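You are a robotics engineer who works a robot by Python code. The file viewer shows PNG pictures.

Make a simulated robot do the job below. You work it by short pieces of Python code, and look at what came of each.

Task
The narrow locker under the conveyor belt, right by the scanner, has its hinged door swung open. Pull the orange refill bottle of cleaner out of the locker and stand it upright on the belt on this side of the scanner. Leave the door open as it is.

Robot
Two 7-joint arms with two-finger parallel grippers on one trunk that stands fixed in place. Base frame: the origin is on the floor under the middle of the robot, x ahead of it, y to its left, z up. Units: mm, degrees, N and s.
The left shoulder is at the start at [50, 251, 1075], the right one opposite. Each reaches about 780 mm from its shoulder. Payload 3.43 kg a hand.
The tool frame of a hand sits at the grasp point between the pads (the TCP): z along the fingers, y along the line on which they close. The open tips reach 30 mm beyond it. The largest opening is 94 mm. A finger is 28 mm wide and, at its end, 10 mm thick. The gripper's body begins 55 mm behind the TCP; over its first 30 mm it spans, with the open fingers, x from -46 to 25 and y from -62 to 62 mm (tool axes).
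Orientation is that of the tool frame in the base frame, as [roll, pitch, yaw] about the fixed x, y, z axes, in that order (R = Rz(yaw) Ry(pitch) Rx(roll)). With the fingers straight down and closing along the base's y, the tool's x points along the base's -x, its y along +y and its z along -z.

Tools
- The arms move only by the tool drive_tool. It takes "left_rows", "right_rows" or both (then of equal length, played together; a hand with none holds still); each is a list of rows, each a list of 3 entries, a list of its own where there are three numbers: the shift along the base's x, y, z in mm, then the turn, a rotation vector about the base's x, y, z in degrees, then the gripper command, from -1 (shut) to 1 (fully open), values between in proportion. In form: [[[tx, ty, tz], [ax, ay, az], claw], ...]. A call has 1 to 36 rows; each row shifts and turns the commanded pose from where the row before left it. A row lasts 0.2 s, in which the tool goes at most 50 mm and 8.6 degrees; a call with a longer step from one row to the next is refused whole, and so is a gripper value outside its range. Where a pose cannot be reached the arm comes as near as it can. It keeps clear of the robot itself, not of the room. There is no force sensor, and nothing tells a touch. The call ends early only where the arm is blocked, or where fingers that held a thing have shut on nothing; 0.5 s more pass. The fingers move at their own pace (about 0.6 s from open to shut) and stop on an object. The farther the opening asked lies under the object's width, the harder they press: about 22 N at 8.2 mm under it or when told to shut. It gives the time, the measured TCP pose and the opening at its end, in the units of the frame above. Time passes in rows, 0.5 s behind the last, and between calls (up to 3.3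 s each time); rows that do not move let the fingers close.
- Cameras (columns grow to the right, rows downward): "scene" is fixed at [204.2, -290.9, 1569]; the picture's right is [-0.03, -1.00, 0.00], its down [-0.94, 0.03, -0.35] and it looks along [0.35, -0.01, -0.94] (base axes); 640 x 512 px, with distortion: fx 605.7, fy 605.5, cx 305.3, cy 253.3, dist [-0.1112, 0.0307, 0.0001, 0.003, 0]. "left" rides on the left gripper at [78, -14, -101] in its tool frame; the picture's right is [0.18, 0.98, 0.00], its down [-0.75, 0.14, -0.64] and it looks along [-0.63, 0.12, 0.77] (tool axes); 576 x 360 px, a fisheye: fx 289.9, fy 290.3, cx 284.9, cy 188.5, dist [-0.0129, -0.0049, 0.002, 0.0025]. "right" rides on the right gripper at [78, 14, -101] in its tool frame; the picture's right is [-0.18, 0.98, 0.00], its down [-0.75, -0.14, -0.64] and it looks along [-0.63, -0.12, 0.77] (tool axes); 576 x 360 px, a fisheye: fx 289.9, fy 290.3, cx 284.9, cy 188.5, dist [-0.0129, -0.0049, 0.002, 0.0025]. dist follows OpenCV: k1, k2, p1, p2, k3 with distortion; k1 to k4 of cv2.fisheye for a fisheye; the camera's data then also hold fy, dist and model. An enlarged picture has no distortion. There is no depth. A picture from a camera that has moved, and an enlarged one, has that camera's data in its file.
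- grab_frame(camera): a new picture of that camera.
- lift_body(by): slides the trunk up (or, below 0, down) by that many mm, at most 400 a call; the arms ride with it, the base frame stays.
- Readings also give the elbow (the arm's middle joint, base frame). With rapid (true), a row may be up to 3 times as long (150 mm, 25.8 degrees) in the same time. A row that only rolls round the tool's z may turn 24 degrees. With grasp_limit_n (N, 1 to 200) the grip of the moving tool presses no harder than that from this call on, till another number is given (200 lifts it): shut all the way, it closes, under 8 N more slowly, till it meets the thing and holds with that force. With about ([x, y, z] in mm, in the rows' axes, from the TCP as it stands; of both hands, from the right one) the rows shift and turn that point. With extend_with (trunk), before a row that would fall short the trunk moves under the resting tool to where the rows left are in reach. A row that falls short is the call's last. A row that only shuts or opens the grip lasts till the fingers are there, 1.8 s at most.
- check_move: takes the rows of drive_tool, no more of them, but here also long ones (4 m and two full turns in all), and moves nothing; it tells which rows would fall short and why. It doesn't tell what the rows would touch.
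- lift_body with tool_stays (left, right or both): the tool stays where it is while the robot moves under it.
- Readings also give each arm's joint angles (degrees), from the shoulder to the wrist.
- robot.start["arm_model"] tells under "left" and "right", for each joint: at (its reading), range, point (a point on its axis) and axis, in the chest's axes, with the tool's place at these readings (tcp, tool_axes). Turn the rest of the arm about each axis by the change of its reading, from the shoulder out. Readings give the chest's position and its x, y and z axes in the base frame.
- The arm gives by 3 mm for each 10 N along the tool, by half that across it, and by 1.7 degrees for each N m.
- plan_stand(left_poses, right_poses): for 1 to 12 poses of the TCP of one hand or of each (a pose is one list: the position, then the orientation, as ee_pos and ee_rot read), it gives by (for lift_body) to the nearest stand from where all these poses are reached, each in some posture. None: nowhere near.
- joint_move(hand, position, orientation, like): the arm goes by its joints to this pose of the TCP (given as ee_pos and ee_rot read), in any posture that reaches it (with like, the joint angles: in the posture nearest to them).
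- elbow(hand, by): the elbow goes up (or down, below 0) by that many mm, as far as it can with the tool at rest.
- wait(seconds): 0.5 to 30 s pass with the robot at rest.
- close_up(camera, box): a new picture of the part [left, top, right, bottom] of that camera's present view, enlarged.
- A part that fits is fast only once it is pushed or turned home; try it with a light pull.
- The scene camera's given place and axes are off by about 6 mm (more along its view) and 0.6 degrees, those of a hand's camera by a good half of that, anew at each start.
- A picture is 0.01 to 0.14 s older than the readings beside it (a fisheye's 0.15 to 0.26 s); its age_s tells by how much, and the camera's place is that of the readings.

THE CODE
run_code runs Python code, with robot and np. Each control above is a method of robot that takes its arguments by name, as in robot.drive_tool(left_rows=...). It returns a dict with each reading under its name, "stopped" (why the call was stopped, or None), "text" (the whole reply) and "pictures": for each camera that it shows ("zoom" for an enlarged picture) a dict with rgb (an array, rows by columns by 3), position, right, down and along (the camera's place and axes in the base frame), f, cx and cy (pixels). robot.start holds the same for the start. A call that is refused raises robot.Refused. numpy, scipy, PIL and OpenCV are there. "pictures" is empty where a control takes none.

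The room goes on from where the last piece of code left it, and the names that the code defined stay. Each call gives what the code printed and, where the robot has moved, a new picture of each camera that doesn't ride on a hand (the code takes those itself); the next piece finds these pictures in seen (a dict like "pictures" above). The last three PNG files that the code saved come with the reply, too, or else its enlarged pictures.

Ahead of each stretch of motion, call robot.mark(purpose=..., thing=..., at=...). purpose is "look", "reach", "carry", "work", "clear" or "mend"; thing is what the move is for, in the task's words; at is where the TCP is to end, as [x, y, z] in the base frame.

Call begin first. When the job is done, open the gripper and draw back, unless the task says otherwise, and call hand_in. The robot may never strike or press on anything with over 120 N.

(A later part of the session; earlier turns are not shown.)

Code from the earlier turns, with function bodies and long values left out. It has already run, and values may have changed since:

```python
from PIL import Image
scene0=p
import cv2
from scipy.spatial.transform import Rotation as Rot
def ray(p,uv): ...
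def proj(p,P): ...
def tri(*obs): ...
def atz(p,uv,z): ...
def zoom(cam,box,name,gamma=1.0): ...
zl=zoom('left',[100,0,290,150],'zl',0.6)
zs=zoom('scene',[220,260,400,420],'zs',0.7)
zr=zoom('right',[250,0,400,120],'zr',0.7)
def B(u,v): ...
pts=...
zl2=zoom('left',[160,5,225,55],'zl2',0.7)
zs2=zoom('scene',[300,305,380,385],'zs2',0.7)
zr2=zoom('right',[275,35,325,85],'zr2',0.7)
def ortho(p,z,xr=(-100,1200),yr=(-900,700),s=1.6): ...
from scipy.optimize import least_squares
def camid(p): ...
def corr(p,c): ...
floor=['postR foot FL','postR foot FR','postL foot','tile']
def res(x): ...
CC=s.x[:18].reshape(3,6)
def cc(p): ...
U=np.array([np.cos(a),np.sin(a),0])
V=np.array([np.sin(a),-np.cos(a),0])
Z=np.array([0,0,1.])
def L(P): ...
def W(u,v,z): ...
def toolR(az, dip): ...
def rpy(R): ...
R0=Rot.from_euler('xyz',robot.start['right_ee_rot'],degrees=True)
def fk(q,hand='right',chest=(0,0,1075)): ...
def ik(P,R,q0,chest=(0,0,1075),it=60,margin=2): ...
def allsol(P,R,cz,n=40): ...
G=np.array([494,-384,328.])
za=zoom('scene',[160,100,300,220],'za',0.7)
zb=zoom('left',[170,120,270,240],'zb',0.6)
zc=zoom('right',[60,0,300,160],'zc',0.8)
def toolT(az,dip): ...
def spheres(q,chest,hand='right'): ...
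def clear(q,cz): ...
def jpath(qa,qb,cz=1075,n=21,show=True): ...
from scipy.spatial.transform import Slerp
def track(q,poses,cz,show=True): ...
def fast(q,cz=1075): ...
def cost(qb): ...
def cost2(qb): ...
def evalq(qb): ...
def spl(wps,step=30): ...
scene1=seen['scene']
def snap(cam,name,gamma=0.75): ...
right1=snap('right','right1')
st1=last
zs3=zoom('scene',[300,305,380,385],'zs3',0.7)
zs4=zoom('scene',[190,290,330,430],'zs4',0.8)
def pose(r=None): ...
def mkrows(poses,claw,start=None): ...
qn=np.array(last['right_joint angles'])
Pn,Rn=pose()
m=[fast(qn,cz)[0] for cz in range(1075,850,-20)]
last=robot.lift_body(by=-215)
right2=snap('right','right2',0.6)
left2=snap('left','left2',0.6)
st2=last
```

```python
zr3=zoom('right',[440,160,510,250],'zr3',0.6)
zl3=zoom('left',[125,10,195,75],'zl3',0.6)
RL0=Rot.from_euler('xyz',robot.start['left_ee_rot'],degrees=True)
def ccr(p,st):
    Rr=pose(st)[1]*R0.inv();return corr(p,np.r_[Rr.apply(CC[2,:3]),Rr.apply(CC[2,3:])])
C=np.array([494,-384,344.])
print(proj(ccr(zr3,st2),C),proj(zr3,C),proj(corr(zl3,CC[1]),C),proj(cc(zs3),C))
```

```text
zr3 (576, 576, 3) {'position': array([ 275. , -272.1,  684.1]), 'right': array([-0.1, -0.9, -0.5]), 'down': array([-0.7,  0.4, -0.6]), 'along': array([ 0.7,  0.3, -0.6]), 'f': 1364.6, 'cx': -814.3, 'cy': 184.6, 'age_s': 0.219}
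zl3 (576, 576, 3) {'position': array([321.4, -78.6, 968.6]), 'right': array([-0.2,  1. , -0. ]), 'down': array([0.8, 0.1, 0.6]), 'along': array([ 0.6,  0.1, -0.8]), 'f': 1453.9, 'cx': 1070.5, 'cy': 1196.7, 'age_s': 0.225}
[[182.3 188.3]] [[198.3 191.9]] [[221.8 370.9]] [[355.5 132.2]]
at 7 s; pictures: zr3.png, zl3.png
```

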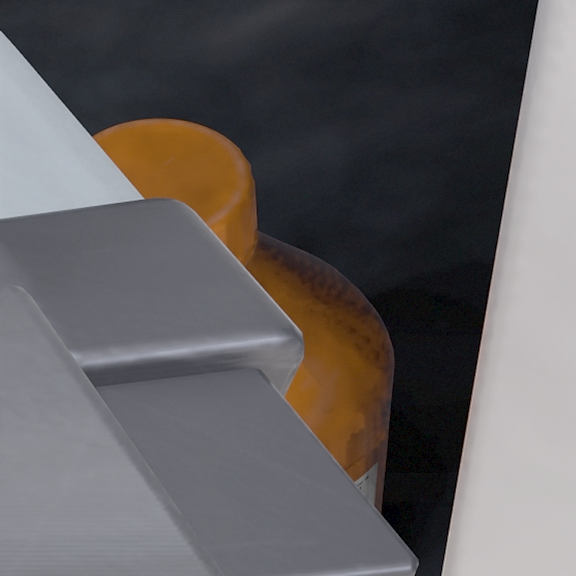

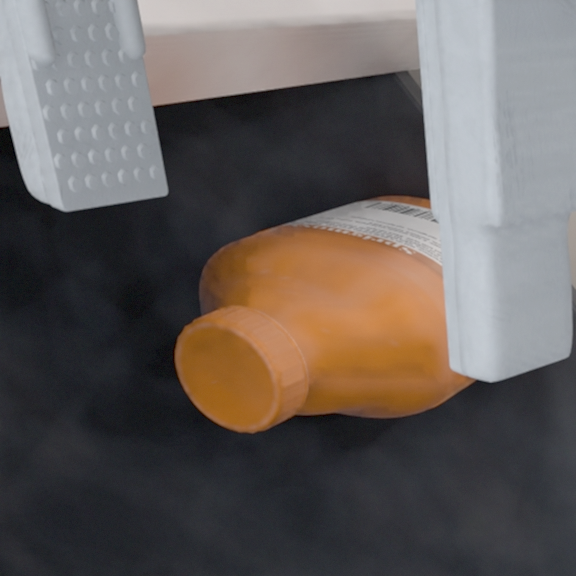

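```python
C,e=tri((ccr(zr3,st2),(168,180)),(corr(zl3,CC[1]),(226,376)),(cc(zl2),(186,336)),(cc(zs3),(350,134)));print(C,L(C),e)
G=C-[0,0,12];Rg=toolT(-55,45);zt=Rg.as_matrix()[:,2];PG=G-zt*85
Pn,Rn=pose();sl=Slerp([0,1],Rot.concatenate([Rn,Rg]))
def ease(n): t=np.linspace(0,1,n+1)[1:];return t*t*(3-2*t)
ctrl=PG-zt*100
ts=ease(12)
poses=[((1-t)**2*Pn+2*t*(1-t)*ctrl+t*t*PG,sl(t)) for t in ts]
OPEN=72/94*2-1
rows=mkrows(poses,[1+(OPEN-1)*t for t in ts])
track(np.array(last['right_joint angles']),poses,860)
chk=robot.check_move(right_rows=rows)['text'];print(chk)
assert 'every row' in chk and np.linalg.norm(C-[494,-384,344])<15
robot.mark(purpose='reach',thing='orange refill bottle of cleaner',at=[float(x) for x in G])
last=robot.drive_tool(right_rows=rows);print(last['text']);CMD=(PG,Rg)
right3=snap('right','right3',0.6);left3=snap('left','left3',0.6);st3=last
```

```text
[ 493.1 -381.   349.7] [ 77.1 618.4 349.7] [0.8 1.3 0.7 1.2]
[ 94.7 431.2 600.4] [-18.   42.7 -35.3 132.3 -60.8 -53.7 -75.4] 0.000 el [-318.7  309.9  639.5] ((73, 'tip', 'postR'), (214, 'fing', 'tip'))
[ 95.3 437.9 585.8] [-17.   41.  -35.4 130.2 -58.3 -55.1 -76.8] 0.000 el [-312.1  306.9  633.1] ((69, 'tip', 'postR'), (221, 'cam', 'tip'))
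[ 95.9 448.1 564.5] [-15.2  38.5 -35.4 127.  -54.7 -57.2 -78.9] 0.000 el [-301.4  303.   624.1] ((62, 'tip', 'postR'), (227, 'cam', 'tip'))
[ 96.3 461.  539.1] [-12.9  35.5 -35.1 122.9 -50.2 -59.9 -81.3] 0.000 el [-287.   299.5  613.7] ((53, 'tip', 'postR'), (235, 'cam', 'tip'))
[ 96.2 475.8 511.9] [-10.1  32.3 -34.5 117.9 -45.3 -63.  -83.9] 0.000 el [-269.2  297.2  603.4] ((44, 'tip', 'postR'), (246, 'cam', 'tip'))
[ 95.7 491.8 485.2] [ -6.8  29.  -33.6 112.2 -40.4 -66.4 -86.4] 0.000 el [-248.8  296.7  594.1] ((36, 'tip', 'postR'), (258, 'fore', 'tip'))
[ 94.6 508.1 460.4] [ -3.2  25.8 -32.3 106.  -35.9 -69.6 -88.6] 0.000 el [-226.8  298.1  586.8] ((28, 'tip', 'postR'), (257, 'fore', 'tip'))
[ 93.  523.7 439. ] [  0.5  22.9 -30.9  99.6 -32.2 -72.5 -90.5] 0.000 el [-204.6  301.4  582. ] ((23, 'tip', 'postR'), (258, 'fore', 'tip'))
[ 91.2 537.7 421.5] [  4.1  20.5 -29.6  93.3 -29.2 -74.8 -92. ] 0.000 el [-184.   305.8  579.7] ((20, 'tip', 'postR'), (261, 'fore', 'tip'))
[ 89.5 549.  408.7] [  7.1  18.6 -28.5  87.8 -27.1 -76.5 -93.1] 0.000 el [-166.7  310.6  579.3] ((17, 'tip', 'postR'), (265, 'fore', 'tip'))
[ 88.2 556.5 400.6] [  9.3  17.4 -27.7  83.8 -25.8 -77.5 -93.7] 0.000 el [-154.8  314.4  579.9] ((15, 'tip', 'postR'), (269, 'fore', 'tip'))
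[ 87.7 559.2 397.8] [ 10.1  17.  -27.5  82.3 -25.4 -77.8 -93.9] 0.000 el [-150.5  315.9  580.3] ((15, 'tip', 'postR'), (270, 'fore', 'tip'))
every row is in reach
time_s: 10.3
left_ee_pos: [397.6, -65.6, 866.5]
left_ee_rot: [179.9, 0.0, 179.9]
left_width: 94.2
left_joint angles: [112.9, -5.7, -80.8, 67.4, -70.9, 104.4, -102.6]
left_elbow: [319.7, 204.5, 977.8]
right_ee_pos: [457.9, -332.8, 396.9]
right_ee_rot: [179.8, -45.1, -55.2]
right_width: 72.1
right_joint angles: [10.0, 17.0, -27.4, 82.3, -25.6, -77.9, -93.7]
right_elbow: [117.0, -326.6, 578.1]
right joints allow a turn about the tool's z of: [60.0, -140.0]
trunk travel left (down, up): [-75.0, 356.0]
chest position: [-0.6, -0.8, 860.4]
chest axes: [[1.0, 0.0, 0.0], [0.0, 1.0, 0.0], [0.0, 0.0, 1.0]]
at 10 s; pictures: scene, right3.png, left3.png
```

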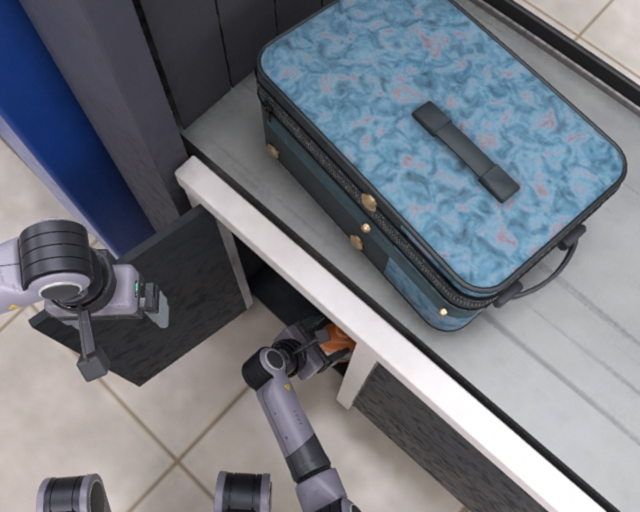

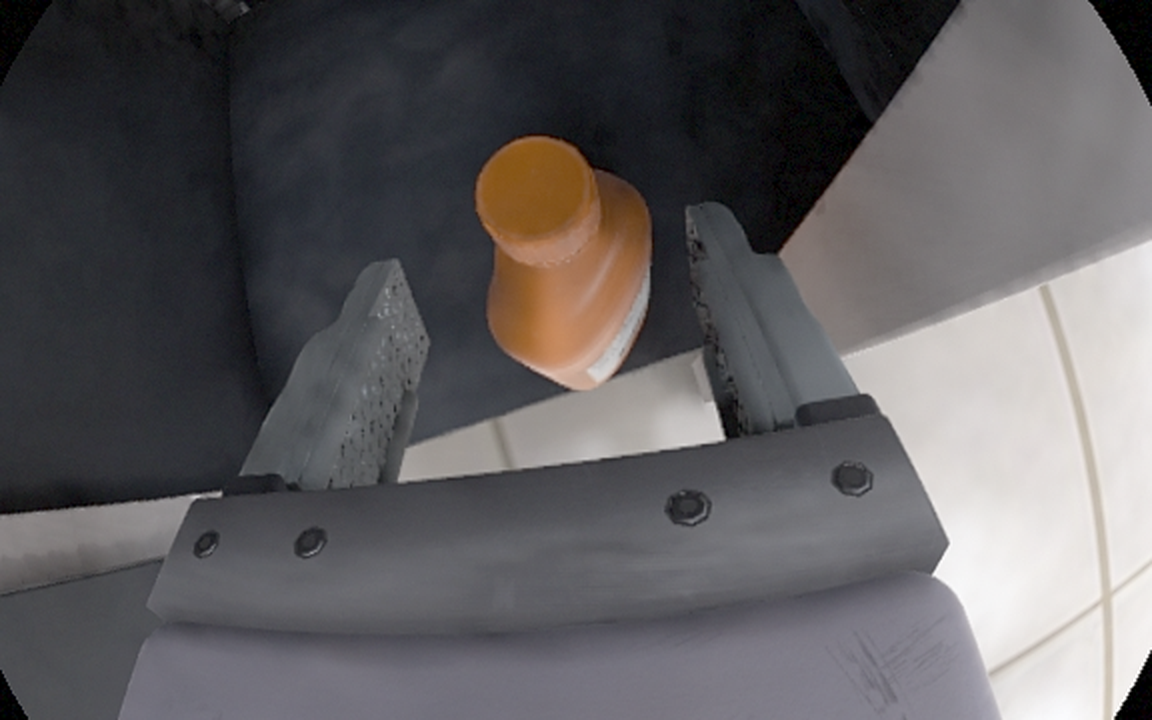

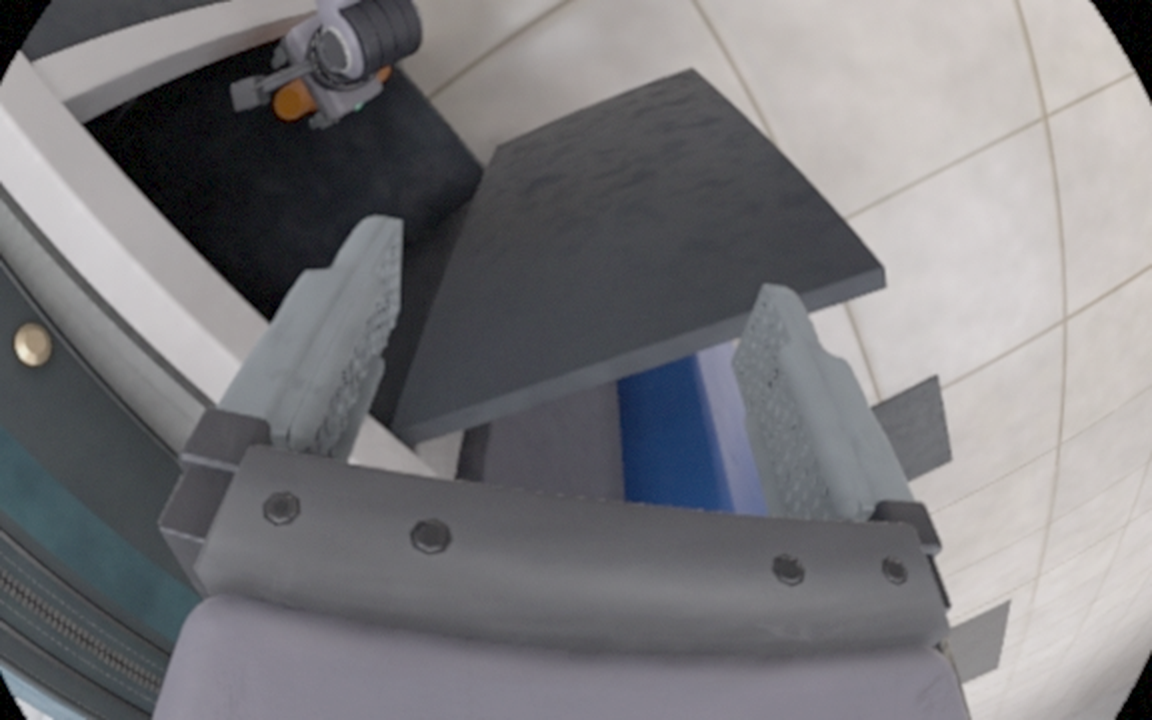

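```python
zr4=zoom('right',[215,55,365,205],'zr4',0.7)
zr5=zoom('right',[195,130,365,250],'zr5',0.6)
zs5=zoom('scene',[270,290,380,400],'zs5',0.7)
```

```text
zr4 (576, 576, 3) {'position': array([ 436.2, -326.4,  523.5]), 'right': array([-0.9, -0.5, -0.1]), 'down': array([-0.4,  0.9, -0.1]), 'along': array([ 0.2, -0. , -1. ]), 'f': 1003.0, 'cx': 267.3, 'cy': 515.4, 'age_s': 0.25}
zr5 (576, 576, 3) {'position': array([ 436.2, -326.4,  523.5]), 'right': array([-0.9, -0.5, -0.1]), 'down': array([-0.4,  0.9, -0.1]), 'along': array([ 0.2, -0. , -1. ]), 'f': 937.0, 'cx': 305.5, 'cy': 282.5, 'age_s': 0.25}
zs5 (512, 640, 3) {'position': array([ 204.2, -290.9, 1569. ]), 'right': array([-0., -1.,  0.]), 'down': array([-0.9,  0. , -0.3]), 'along': array([ 0.3, -0. , -0.9]), 'f': 2792.1, 'cx': 228.9, 'cy': -169.4, 'age_s': 0.072}
at 10 s; pictures: zr4.png, zr5.png, zs5.png
```

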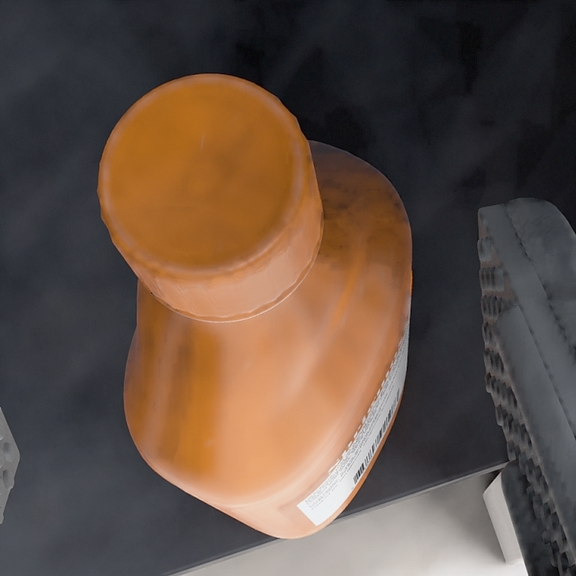

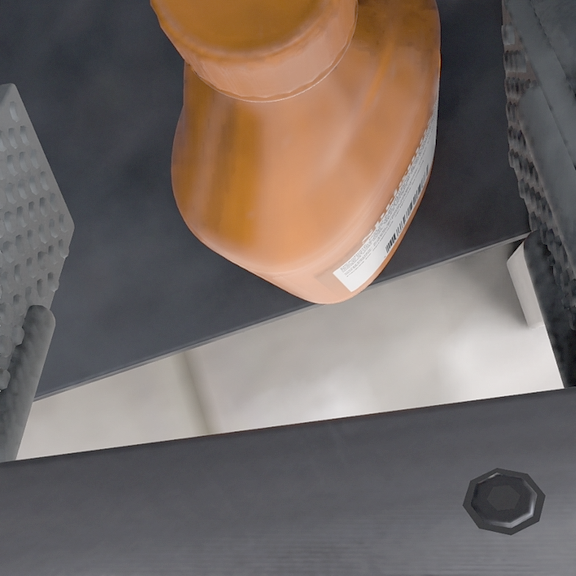

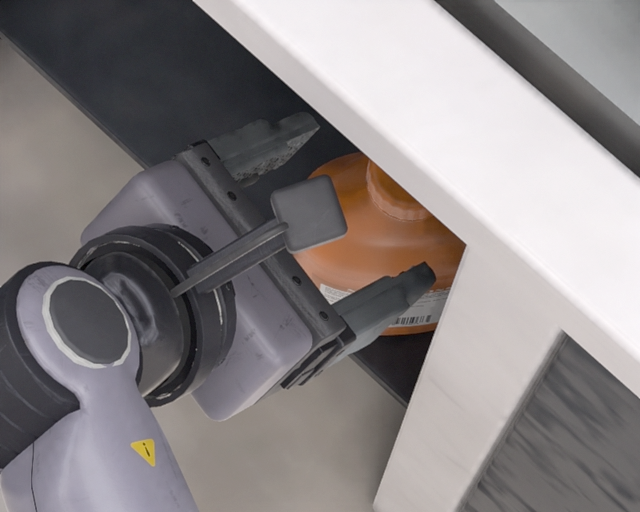

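```python
VIEW={}
def reg(p,cam,st): VIEW[id(p)]=(cam,st)
S0=robot.start
for p in (scene0,scene1,zs,zs2,zs3,zs4,zs5,za): reg(p,0,S0)
for p in (left0,zl,zl2,zb): reg(p,1,S0)
for p in (left2,zl3): reg(p,1,st2)
for p in (right0,zr,zr2,zc): reg(p,2,S0)
reg(right1,2,st1)
for p in (right2,zr3): reg(p,2,st2)
for p in (right3,zr4,zr5): reg(p,2,st3)
PT={k:list(v) for k,v in pts.items() if k not in('shelf corner L','rail end inner','rail end outer','door hinge top')}
PT['rail inner']=[(za,(168,238)),(zb,(338,295)),(right1,B(451,200))]
PT['rail outer']=[(za,(87,311)),(zb,(412,252)),(right1,B(419,240)),(right2,B(229,24))]
PT['rail low']=[(za,(107,363)),(zb,(422,195)),(right1,B(452,276)),(right2,B(263,65))]
PT['stud3']+=[(right1,B(835,71)),(left2,B(34,343))]
PT['label TL']+=[(zr4,(297,505))];PT['label BL']+=[(zr4,(318,526))];PT['barcode L']+=[(zr4,(355,479))]
PT['door bottom free']+=[(left2,B(692,68))];PT['door top free']+=[(left2,B(883,266))];PT['door hinge bot']+=[(left2,B(497,146))]
PT['postR foot FL']+=[(zr5,(531,327))]
LN={'shelf':[(zs2,(0,150)),(zs2,(345,459)),(zl2,(314,52)),(zl2,(575,413)),(zr2,(213,130)),(zr2,(575,409)),(zr5,(37,397)),(zr5,(300,305)),(zr5,(520,234)),(zl3,(395,74))],
'belt':[(za,(109,143)),(za,(537,511)),(zb,(205,203)),(zb,(347,338)),(zc,(0,81)),(zc,(575,452)),(zl,(0,196)),(zl,(299,479)),(right1,B(600,174)),(right1,B(800,168)),(right1,B(1000,178)),(right1,B(1140,195))],
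'railin':[(zs,(337,0)),(zs,(470,110)),(zl,(0,174)),(zl,(303,467)),(zr,(0,426)),(zr,(230,575)),(zc,(0,59)),(right1,B(600,186)),(right1,B(800,184)),(right1,B(1000,197)),(right1,B(1140,216))]}
RIM=[(zr4,uv) for uv in [(207,73),(140,97),(98,185),(118,240),(190,276),(265,250),(305,175),(278,98)]]+[(zr3,uv) for uv in [(94,136),(155,118),(220,136),(250,185),(228,230)]]+[(zl3,uv) for uv in [(175,355),(200,320),(258,345),(279,395),(245,432),(200,408)]]+[(zs3,uv) for uv in [(293,135),(310,175),(355,192)]]+[(zl2,uv) for uv in [(139,318),(235,350),(172,283),(200,390)]]
def bundle():
    global SOL
    keys=sorted({(c,st['time_s']) for c,st in VIEW.values() if c>0})
    allobs=[o for v in PT.values() for o in v]+[o for v in LN.values() for o in v]+RIM
    O=[];D=[];CI=[];KI=[];RR=[]
    for p,uv in allobs:
        o,d=ray(p,uv);c,st=VIEW[id(p)];O.append(o);D.append(d);CI.append(c);KI.append(keys.index((c,st['time_s']))+1 if c else 0)
        RR.append((pose(st)[1]*R0.inv()).as_matrix() if c==2 else np.eye(3))
    O,D,CI,KI,RR=map(np.array,(O,D,CI,KI,RR));sig=np.where(CI==0,.0012,.002)
    pi=np.concatenate([[i]*len(v) for i,v in enumerate(PT.values())]);li=np.concatenate([[i]*len(v) for i,v in enumerate(LN.values())])
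    nk=len(keys);npt=len(PT);nl=len(LN);nm=list(PT)
    def un(x): return np.split(x,np.cumsum([18,nk*6,npt*3,nl*2,1]))
    def f(x):
        Cm,K,X,Ln,da,cap=un(x);Cm=Cm.reshape(3,6);K=np.vstack([np.zeros(6),K.reshape(-1,6)]);X=X.reshape(-1,3);Ln=Ln.reshape(-1,2)
        o=O+np.einsum('nij,nj->ni',RR,Cm[CI,:3])+K[KI,:3];d=Rot.from_rotvec(np.radians(np.einsum('nij,nj->ni',RR,Cm[CI,3:])+K[KI,3:])).apply(D)
        r=[Cm[0,:3]/5,Cm[0,3:]/.45,Cm[1:,:3].ravel()/2.5,Cm[1:,3:].ravel()/.3,K[:,:3].ravel()/.7,K[:,3:].ravel()/.08]
        n=len(pi);v=X[pi]-o[:n];r.append((np.cross(d[:n],v/np.linalg.norm(v,axis=1)[:,None])/sig[:n,None]).ravel())
        r.append([X[nm.index(k),2] for k in floor]);r.append((X[nm.index('door bottom free')]-X[nm.index('door top free')])[:2]/2)
        m=n+len(li);dirn=U+V*np.radians(da[0]);v=Ln[li,:1]*V+Ln[li,1:]*Z-o[n:m];N=np.cross(v,dirn);N/=np.linalg.norm(N,axis=1)[:,None]
        r.append((N*d[n:m]).sum(1)/sig[n:m])
        t=(cap[2]-o[m:,2])/d[m:,2];h=o[m:]+d[m:]*t[:,None];r.append((np.linalg.norm(h[:,:2]-cap[:2],axis=1)-cap[3])/(t*sig[m:]*1.5))
        return np.concatenate(r)
    x0=np.r_[np.zeros(18+nk*6),np.array([tri(*v)[0] for v in PT.values()]).ravel(),np.array([LN0[k] for k in LN]).ravel(),0,C,19]
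    s=least_squares(f,x0,loss='soft_l1');Cm,K,X,Ln,da,cap=un(s.x);sd=un(np.sqrt(np.diag(np.linalg.inv(s.jac.T@s.jac))))
    print(s.cost,np.round(Cm.reshape(3,6),2).tolist(),da)
    for k,x in zip(PT,X.reshape(-1,3)): print(k,L(x))
    for k,x,e in zip(LN,Ln.reshape(-1,2),sd[3].reshape(-1,2)): print(k,x,e)
    print('cap',cap,L(cap[:3]),sd[5]);SOL=(Cm.reshape(3,6),K.reshape(-1,6),keys,cap)
LN0={'shelf':(578,80),'belt':(587,748),'railin':(575,747)}
bundle()
def cv(p,c=None,st=None):
    if c is None: c,st=VIEW[id(p)]
    Rr=pose(st)[1]*R0.inv() if c==2 else Rot.identity();k=SOL[1][SOL[2].index((c,st['time_s']))] if (c,st['time_s']) in SOL[2] else np.zeros(6)
    return corr(p,np.r_[Rr.apply(SOL[0][c,:3]),Rr.apply(SOL[0][c,3:])]+k)
cap=SOL[3]
for nme,p in (('a',zr4),('b',zl3),('c',zr3)):
    im=(255*(p['rgb']/255.)**.7).astype(np.uint8).copy();th=np.linspace(0,2*np.pi,40)
    for dz,col in ((0,(255,255,255)),(-10,(0,255,0)),(-20,(0,0,255)),(-30,(255,0,255))):
        for u_,v_ in proj(cv(p),np.stack([cap[0]+cap[3]*np.cos(th),cap[1]+cap[3]*np.sin(th),cap[2]+dz+0*th],1)): cv2.circle(im,(int(round(u_)),int(round(v_))),1,col,-1)
    Image.fromarray(im).save(f'ov{nme}.png')
```

```text
29.840378384849437 [[-2.95, 0.28, 2.54, 0.25, -0.02, -0.39], [-1.22, -1.54, -0.88, -0.46, -0.22, 0.03], [5.02, 4.43, -0.16, 0.4, 0.23, 0.05]] [0.3]
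postR foot FL [ 10.3 535.6   0.1]
postR foot FR [-28.  535.6  -0. ]
postL foot [346.7 575.6   0. ]
door bottom free [380.4 219.8  86.4]
door top free [379.5 219.2 705.2]
door hinge bot [323.2 539.8  83.3]
stud1 [ 91.2 623.9 919. ]
stud2 [ 87.1 621.9 849.5]
stud3 [ 97.3 623.2 778.9]
tile [801.7 150.8   0. ]
label TL [ 90.1 572.1 216.4]
label BL [ 89.8 571.7 134.9]
barcode L [ 70.7 582.8 145.1]
rail inner [382.5 571.1 755.1]
rail outer [384.2 531.6 752.1]
rail low [383.3 530.8 712.6]
shelf [575.7  97.3] [1.7 8.7]
belt [584.3 750.9] [1.5 2.1]
railin [572.2 750.9] [1.4 2.2]
cap [ 495.2 -379.3  347.9   19. ] [ 79.7 618.6 347.9] [2.1 1.5 4.5 0.5]
at 10 s; pictures: ova.png, ovb.png, ovc.png
```

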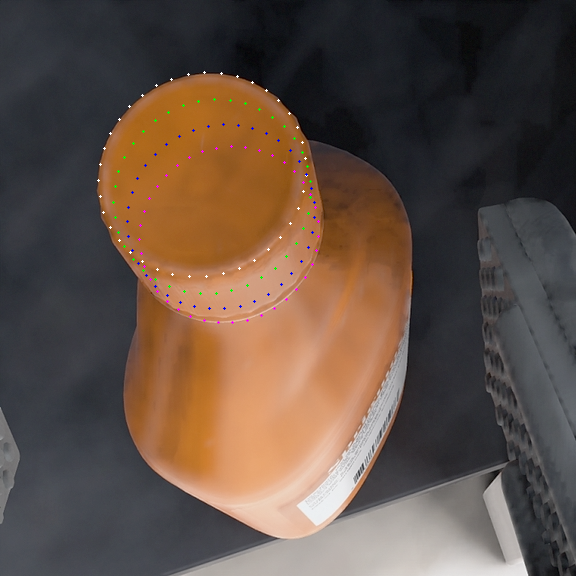

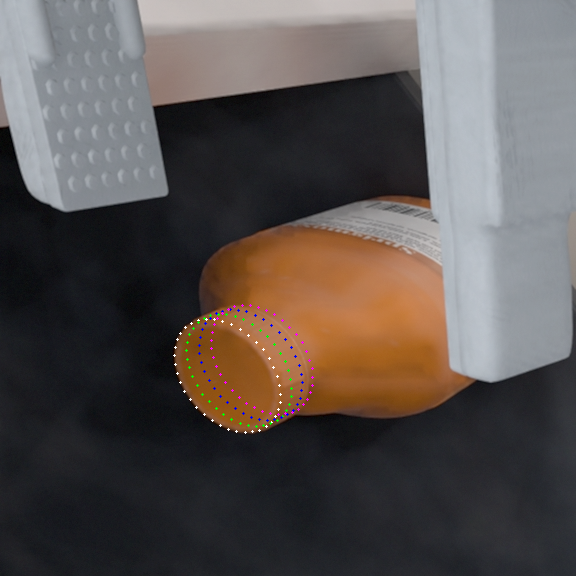

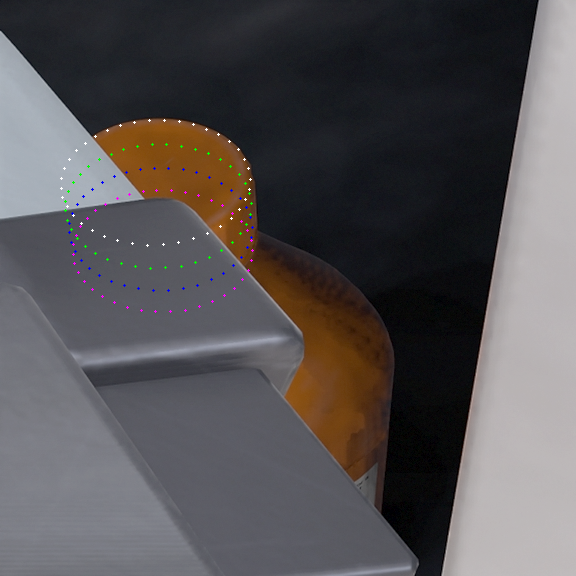

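```python
Pn,Rn=pose()
for nm,p in (('raw',right3),('corr',cv(right3))):
    out=[]
    for uv in [(398,259),(430,343),(686,206),(692,303)]:
        o,d=ray(p,B(*uv));o=Rn.inv().apply(o-Pn);d=Rn.inv().apply(d);out.append(o+d*(30-o[2])/d[2])
    print(nm,out)
for nm,p in (('raw',zr4),('corr',cv(zr4))):
    c=atz(p,(202,178),348);print(nm,c,Rn.inv().apply(c-Pn))
print(CMD[0]-Pn)
```

```text
raw [array([ 16.7, -43.1,  30. ]), array([-11.5, -43.4,  30. ]), array([17.3, 32.3, 30. ]), array([-11.7,  31.6,  30. ])]
corr [array([ 12.6, -37.3,  30. ]), array([-15.3, -37.5,  30. ]), array([13. , 37.6, 30. ]), array([-15.8,  37. ,  30. ])]
raw [ 502.  -378.5  348. ] [  9.6 -10.4  78.9]
corr [ 494.5 -378.6  348. ] [ 6.7 -4.2 76. ]
[0.7 1.  0.9]
at 10 s; pictures: none, as the robot has not moved
```

```python
CT=np.array([495.0,-379.1,348.5]);hh=np.array([np.cos(np.radians(-55)),np.sin(np.radians(-55)),0])
G=CT-hh*8.5+[0,0,1.5]
Pn,Rn=CMD
poses=[(Pn+(G-Pn)*t,Rg) for t in ease(6)]
rows=mkrows(poses,OPEN,CMD)+[[[0,0,0],[0,0,0],OPEN],[[0,0,0],[0,0,0],-1]]
print(robot.check_move(right_rows=rows)['text'],G)
robot.mark(purpose='reach',thing='orange refill bottle of cleaner',at=[float(x) for x in G])
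last=robot.drive_tool(right_rows=rows);print(last['text']);CMD=(G,Rg)
right4=snap('right','right4',0.6);st4=last;zl4=zoom('left',[90,0,220,90],'zl4',0.6);zs6=zoom('scene',[300,305,380,385],'zs6',0.7)
```

```text
every row is in reach [ 490.1 -372.1  350. ]
time_s: 13.1
left_ee_pos: [397.5, -65.5, 866.5]
left_ee_rot: [179.9, 0.0, 179.9]
left_width: 94.2
left_joint angles: [112.9, -5.7, -80.8, 67.4, -70.9, 104.4, -102.5]
left_elbow: [319.7, 204.5, 977.8]
right_ee_pos: [488.3, -373.0, 349.8]
right_ee_rot: [-179.8, -45.2, -55.3]
right_width: 38.7
right_joint angles: [16.7, 16.5, -27.3, 62.6, -25.1, -64.0, -89.9]
right_elbow: [151.8, -327.0, 589.2]
right joints allow a turn about the tool's z of: [90.0, -140.0]
trunk travel left (down, up): [-75.0, 356.0]
chest position: [-0.7, -0.7, 860.5]
chest axes: [[1.0, 0.0, 0.0002], [0.0, 1.0, -0.0002], [-0.0002, 0.0002, 1.0]]
zl4 (576, 576, 3) {'position': array([321.2, -78.9, 966.7]), 'right': array([-0.2,  1. , -0. ]), 'down': array([0.8, 0.1, 0.6]), 'along': array([ 0.6,  0.1, -0.8]), 'f': 757.3, 'cx': 755.7, 'cy': 789.3, 'age_s': 0.245}
zs6 (512, 640, 3) {'position': array([ 204.2, -290.9, 1569. ]), 'right': array([-0., -1.,  0.]), 'down': array([-0.9,  0. , -0.3]), 'along': array([ 0.3, -0. , -0.9]), 'f': 3838.0, 'cx': 99.3, 'cy': -328.2, 'age_s': 0.06}
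at 13 s; pictures: scene, right4.png, zl4.png, zs6.png
```

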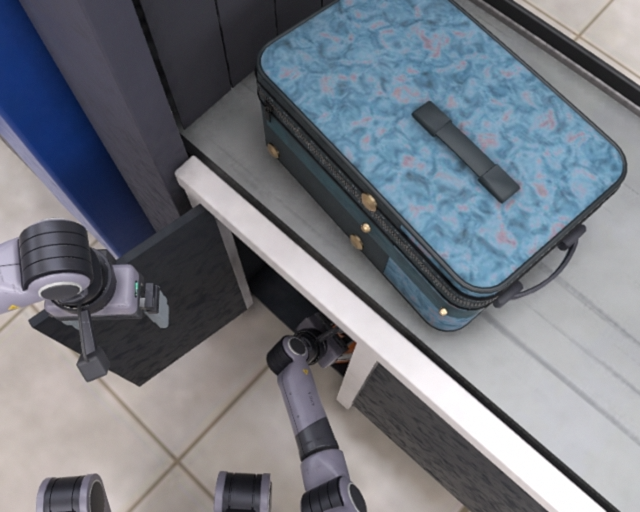

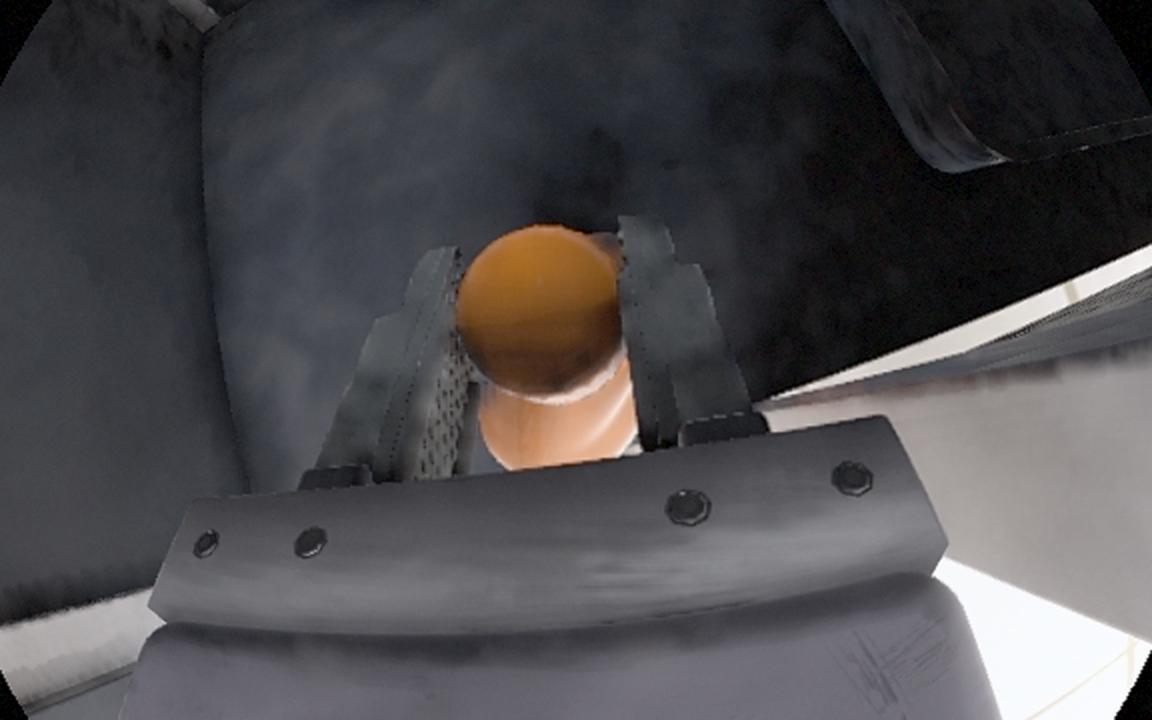

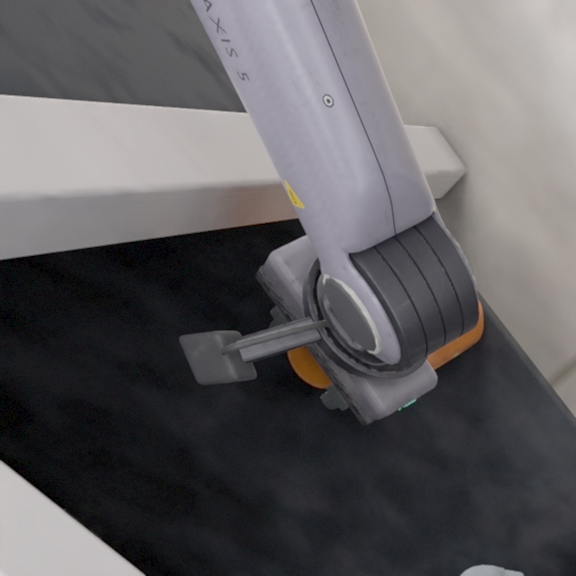

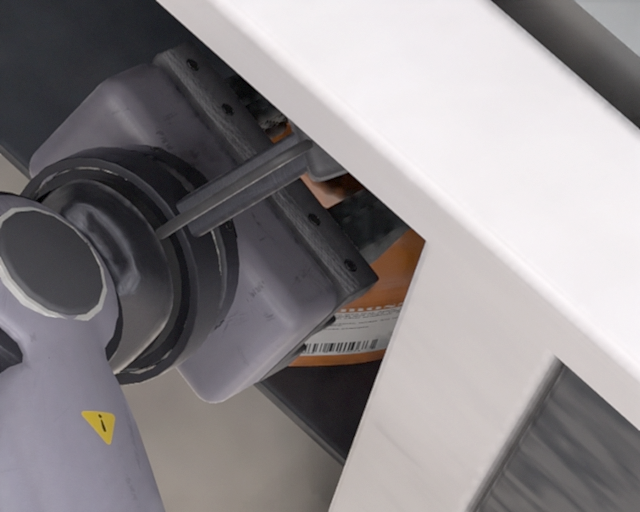

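```python
zr6=zoom('right',[205,95,345,235],'zr6',0.7);reg(zr6,2,st4);reg(right4,2,st4)
RIM+=[(right4,B(*uv)) for uv in [(543,225),(480,254),(456,312),(478,366),(540,393),(600,365),(600,250)]]
bundle()
Pn,Rn=pose();print('cap top in tool',Rn.inv().apply(SOL[3][:3]-Pn),SOL[3][:3]-Pn)
def sim(q,poses,cz):
    Q=[];E=[];Cl=[]
    for P,R in poses:
        q,e,Ps=ik(P,R,q,(0,0,cz));Q.append(q);E.append(e);Cl.append(fast(q,cz))
    return np.array(Q),max(E),np.array(Cl)
g=L(G)
for az1,cz1,azs in [(-10,1205,(-15,-40,-55,-55,-50)),(0,1205,(-10,-40,-55,-50,-40)),(-20,1205,(-20,-40,-60,-60,-55)),(-10,1205,(-20,-50,-65,-60,-45))]:
    w=spl([(*g,-55),(g[0],g[1],g[2]+18,-55),(92,570,380,-54),(112,500,415,-38),(125,452,470,az1)],25)
    Q1,e1,C1=sim(np.array(last['right_joint angles']),[(W(*x[:3]),toolT(x[3],45)) for x in w],860)
    w=spl([(125,452,470+cz1-860,az1),(120,455,960,az1),(85,490,1035,azs[0]),(0,525,1045,azs[1]),(-100,535,1045,azs[2]),(-215,590,1045,azs[3]),(-285,700,1025,azs[4])],25)
    Q2,e2,C2=sim(Q1[-1],[(W(*x[:3]),toolT(x[3],45)) for x in w],cz1)
    print(az1,azs,'%.3f %.3f'%(e1,e2),C1.min(0),C2.min(0),'\n end1',Q1[-1],'\n min',Q2.min(0),'\n max',Q2.max(0),'\n end',Q2[-1],'step',abs(np.diff(Q2,axis=0)).max(0),'travel',abs(np.diff(Q2,axis=0)).sum())
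```

```text
zr6 (576, 576, 3) {'position': array([ 466.2, -366.4,  477.8]), 'right': array([-0.9, -0.5, -0.1]), 'down': array([-0.4,  0.9, -0.1]), 'along': array([ 0.2, -0. , -1. ]), 'f': 1122.9, 'cx': 330.4, 'cy': 387.6, 'age_s': 0.239}
31.323061117268924 [[-2.87, 0.4, 2.37, 0.24, -0.0, -0.38], [-1.4, -1.62, -0.84, -0.48, -0.2, 0.03], [5.04, 4.39, -0.09, 0.4, 0.25, 0.08]] [0.2]
postR foot FL [  9.8 535.6   0.1]
postR foot FR [-28.6 535.6  -0. ]
postL foot [346.1 575.4   0. ]
door bottom free [379.8 219.8  86.2]
door top free [379.  219.2 705.3]
door hinge bot [322.4 539.5  84.3]
stud1 [ 91.  623.6 919.2]
stud2 [ 86.9 621.7 849.8]
stud3 [ 97.  623.  779.2]
tile [800.8 150.7   0. ]
label TL [ 89.6 572.  216.9]
label BL [ 89.3 571.6 135.3]
barcode L [ 70.2 582.7 145.6]
rail inner [382.1 570.8 755.2]
rail outer [383.8 531.4 752.2]
rail low [382.9 530.6 712.7]
shelf [575.7  97.4] [1.6 8.7]
belt [584.2 751.1] [1.4 2.1]
railin [572.2 751. ] [1.4 2.2]
cap [ 494.  -379.   350.    18.9] [ 79.2 617.6 350. ] [1.5 1.1 2.9 0.4]
cap top in tool [ 5.9 -1.3  5.7] [ 5.7 -6.   0.2]
-10 (-15, -40, -55, -55, -50) 0.000 0.081 [  8.2 223.9  53.1] [ 54.4 109.1  80.8] 
 end1 [   0.5   33.6  -38.7  116.   -12.6  -68.9 -118.3] 
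 min [ -15.6   32.2  -38.7  107.2  -12.6 -113.  -165.2] 
 max [ 24.2  70.5  57.6 142.   32.2 -68.9 -89.7] 
 end [ -12.4   40.9   56.6  107.2   29.2  -84.7 -165.2] step [13.4 12.9 15.5  6.9  6.5  4.6 17.3] travel 611.6898084432223
0 (-10, -40, -55, -50, -40) 0.000 0.081 [  8.2 229.9  53.1] [ 51.1 114.   88.2] 
 end1 [   1.    39.9  -39.7  116.8   -5.9  -60.6 -123.5] 
 min [ -24.    30.1  -39.7  105.    -5.9 -113.  -170. ] 
 max [ 23.8  70.7  61.3 142.   43.6 -60.6 -89.5] 
 end [ -24.    45.2   60.5  105.    43.6  -77.  -170. ] step [13.6 14.4 15.8  7.4  7.1  7.7 19.5] travel 649.0341653129293
-20 (-20, -40, -60, -60, -55) 0.000 0.063 [  8.2 214.9  53.1] [58.8 93.7 66.3] 
 end1 [   0.8   27.6  -38.1  114.1  -18.7  -76.6 -113.6] 
 min [   0.8   27.   -62.6  107.8  -18.7 -113.  -131.4] 
 max [ 25.7 129.6 -15.8 142.   47.9 -28.8 -62.4] 
 end [ 19.  122.7 -61.2 107.8  45.1 -28.8 -81.3] step [ 9.5 18.7 12.3  6.8  7.1 17.2 12.4] travel 631.7462201516316
-10 (-20, -50, -65, -60, -45) 0.000 0.044 [  8.2 223.9  53.1] [ 54.4 105.2  80.8] 
 end1 [   0.5   33.6  -38.7  116.   -12.6  -68.9 -118.3] 
 min [   0.5   33.6  -83.4  106.3  -12.6 -113.  -129.2] 
 max [ 65.8 122.8 -22.3 142.   56.2 -34.4 -65.3] 
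 end [  59.7  118.1  -83.   106.3   56.2  -34.4 -119.1] step [14.6 13.8 16.1  7.5  9.9  8.  19.9] travel 638.0134587613743
at 13 s; pictures: zr6.png
```

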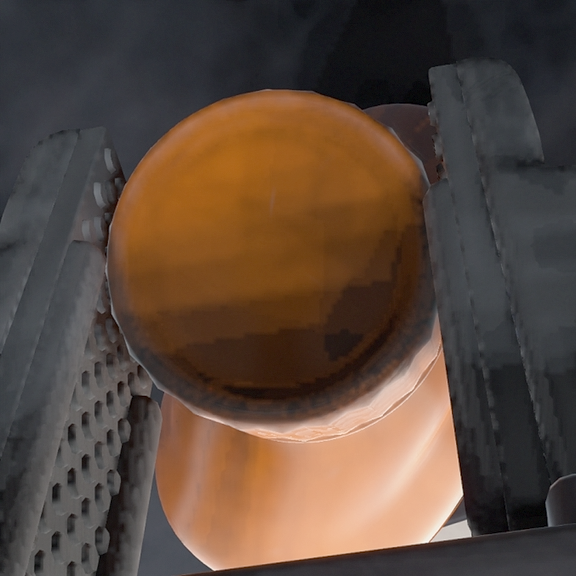

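```python
Pn,Rn=CMD;P2=Pn+[0,0,20]
rows=mkrows([(Pn+(P2-Pn)*t,Rg) for t in ease(4)],-1,CMD)
robot.mark(purpose='carry',thing='orange refill bottle of cleaner',at=[float(x) for x in W(-285,700,1000)])
last=robot.drive_tool(right_rows=rows);print(last['text']);CMD=(P2,Rg)
st5=last;zr7=zoom('right',[205,95,345,235],'zr7',0.7);zl5=zoom('left',[90,0,220,90],'zl5',0.6);zs7=zoom('scene',[300,305,380,385],'zs7',0.7)
```

```text
time_s: 14.7
left_ee_pos: [397.5, -65.6, 866.4]
left_ee_rot: [179.9, 0.0, 179.9]
left_width: 94.2
left_joint angles: [112.9, -5.7, -80.8, 67.4, -70.9, 104.4, -102.5]
left_elbow: [319.7, 204.5, 977.8]
right_ee_pos: [489.9, -372.5, 369.6]
right_ee_rot: [180.0, -45.3, -55.2]
right_width: 42.0
right_joint angles: [16.1, 17.8, -26.6, 67.7, -23.3, -67.5, -92.7]
right_elbow: [145.4, -334.3, 590.6]
right joints allow a turn about the tool's z of: [90.0, -140.0]
trunk travel left (down, up): [-75.0, 356.0]
chest position: [-0.6, -0.8, 860.5]
chest axes: [[1.0, 0.0, 0.0], [0.0, 1.0, 0.0], [0.0, 0.0, 1.0]]
zr7 (576, 576, 3) {'position': array([ 468.3, -365.7,  495.5]), 'right': array([-0.9, -0.5, -0.1]), 'down': array([-0.4,  0.9, -0.1]), 'along': array([ 0.2, -0. , -1. ]), 'f': 1122.9, 'cx': 330.4, 'cy': 387.6, 'age_s': 0.238}
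zl5 (576, 576, 3) {'position': array([321.3, -78.9, 966.6]), 'right': array([-0.2,  1. , -0. ]), 'down': array([0.8, 0.1, 0.6]), 'along': array([ 0.6,  0.1, -0.8]), 'f': 757.3, 'cx': 755.7, 'cy': 789.3, 'age_s': 0.244}
zs7 (512, 640, 3) {'position': array([ 204.2, -290.9, 1569. ]), 'right': array([-0., -1.,  0.]), 'down': array([-0.9,  0. , -0.3]), 'along': array([ 0.3, -0. , -0.9]), 'f': 3838.0, 'cx': 99.3, 'cy': -328.2, 'age_s': 0.093}
at 15 s; pictures: scene, zr7.png, zl5.png, zs7.png
```

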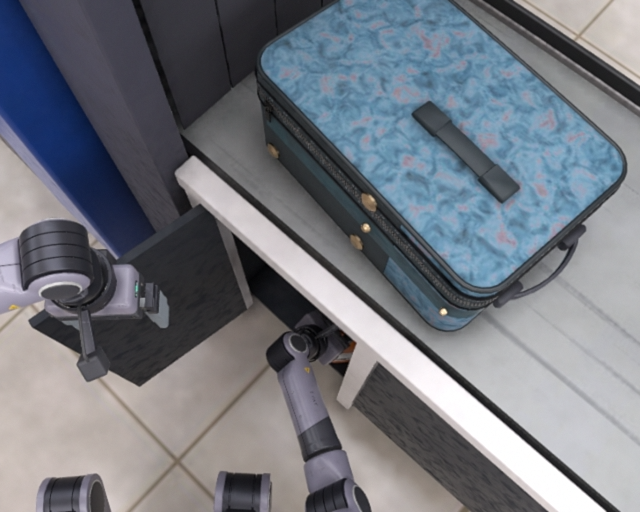

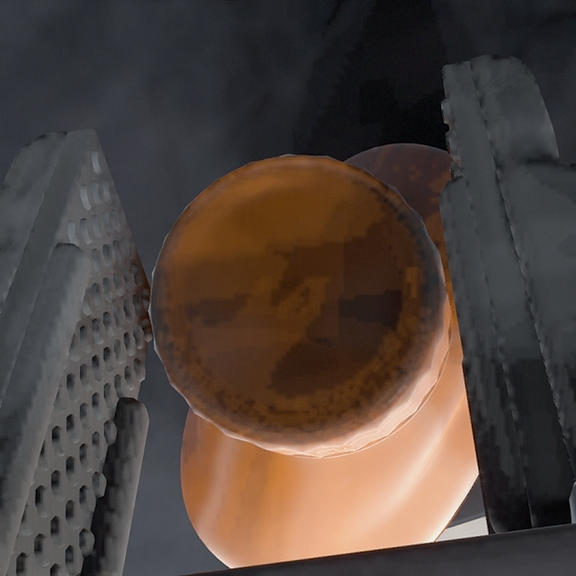

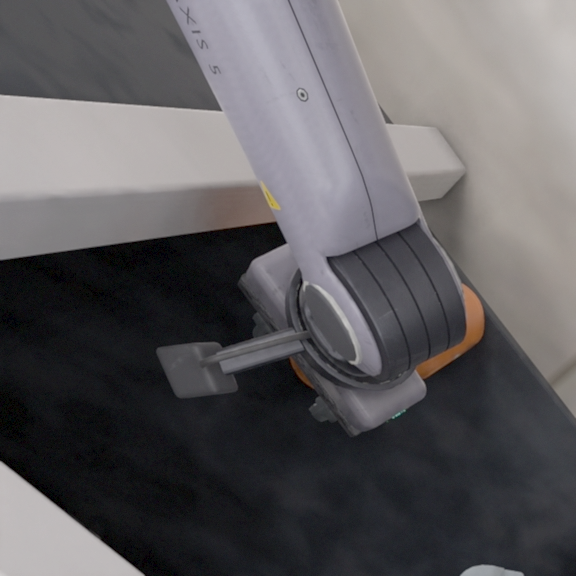

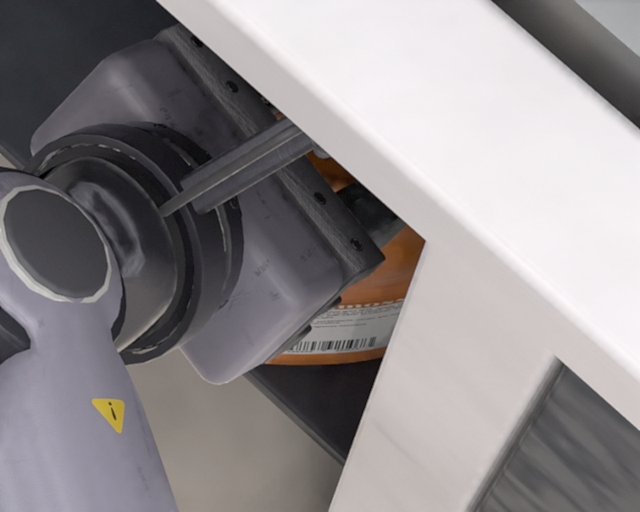

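```python
r=robot.wait(seconds=0.5);print(r['text']);last=r
zr8=zoom('right',[205,95,345,235],'zr8',0.5)
def shift(a,b,box):
    x0,y0,x1,y1=box;A=cv2.cvtColor(a['rgb'],cv2.COLOR_RGB2GRAY).astype(np.float32);Bq=cv2.cvtColor(b['rgb'],cv2.COLOR_RGB2GRAY).astype(np.float32)
    m=cv2.matchTemplate(Bq,A[y0:y1,x0:x1],cv2.TM_CCOEFF_NORMED);_,mx,_,(x,y)=cv2.minMaxLoc(m)
    sx=.5*(m[y,x-1]-m[y,x+1])/(m[y,x-1]-2*m[y,x]+m[y,x+1]);sy=.5*(m[y-1,x]-m[y+1,x])/(m[y-1,x]-2*m[y,x]+m[y+1,x])
    return round(float(x+sx-x0),2),round(float(y+sy-y0),2),round(mx,2)
print('barcode',shift(zs3,zs6,(325,325,382,362)),shift(zs3,zs7,(325,325,382,362)))
print('cam box',shift(zl4,zl5,(180,328,260,386)))
Pn,Rn=pose()
p=cv(zr8,2,last);im=(255*(p['rgb']/255.)**.5).astype(np.uint8).copy();th=np.linspace(0,2*np.pi,60);cap=SOL[3]
for dz,rr,col in ((0,18.9,(255,255,255)),(-11,21,(0,255,0))):
    for u_,v_ in proj(p,np.stack([cap[0]+rr*np.cos(th),cap[1]+rr*np.sin(th),cap[2]+dz+0*th],1)): cv2.circle(im,(int(round(u_)),int(round(v_))),1,col,-1)
for sx in (-14,14):
    for sy in (-21,21):
        u_,v_=proj(p,Pn+Rn.apply([sx,sy,30]))[0];cv2.circle(im,(int(round(u_)),int(round(v_))),3,(255,0,0),-1)
Image.fromarray(im).resize((1152,1152),Image.LANCZOS).save('ov.png')
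right5=snap('right','right5',0.5)
```

```text
time_s: 15.3
left_ee_pos: [397.6, -65.6, 866.5]
left_ee_rot: [179.9, 0.0, 179.9]
left_width: 94.2
left_joint angles: [112.9, -5.7, -80.8, 67.4, -70.9, 104.4, -102.6]
left_elbow: [319.7, 204.5, 977.8]
right_ee_pos: [489.2, -372.5, 370.8]
right_ee_rot: [-180.0, -45.2, -55.3]
right_width: 38.7
right_joint angles: [15.9, 17.9, -26.6, 68.0, -23.5, -67.4, -92.6]
right_elbow: [146.7, -333.5, 588.8]
trunk travel left (down, up): [-75.0, 356.0]
chest position: [-0.6, -0.8, 860.4]
chest axes: [[1.0, 0.0, 0.0], [0.0, 1.0, 0.0], [0.0, 0.0, 1.0]]
zr8 (576, 576, 3) {'position': array([ 467.9, -365.7,  496.8]), 'right': array([-0.9, -0.5, -0.1]), 'down': array([-0.4,  0.9, -0.1]), 'along': array([ 0.2, -0. , -1. ]), 'f': 1122.9, 'cx': 330.4, 'cy': 387.6, 'age_s': 0.247}
barcode (0.77, 1.23, 0.95) (-1.18, -0.47, 0.97)
cam box (-20.53, 12.11, 0.97)
at 15 s; pictures: scene, zr8.png, ov.png, right5.png
```

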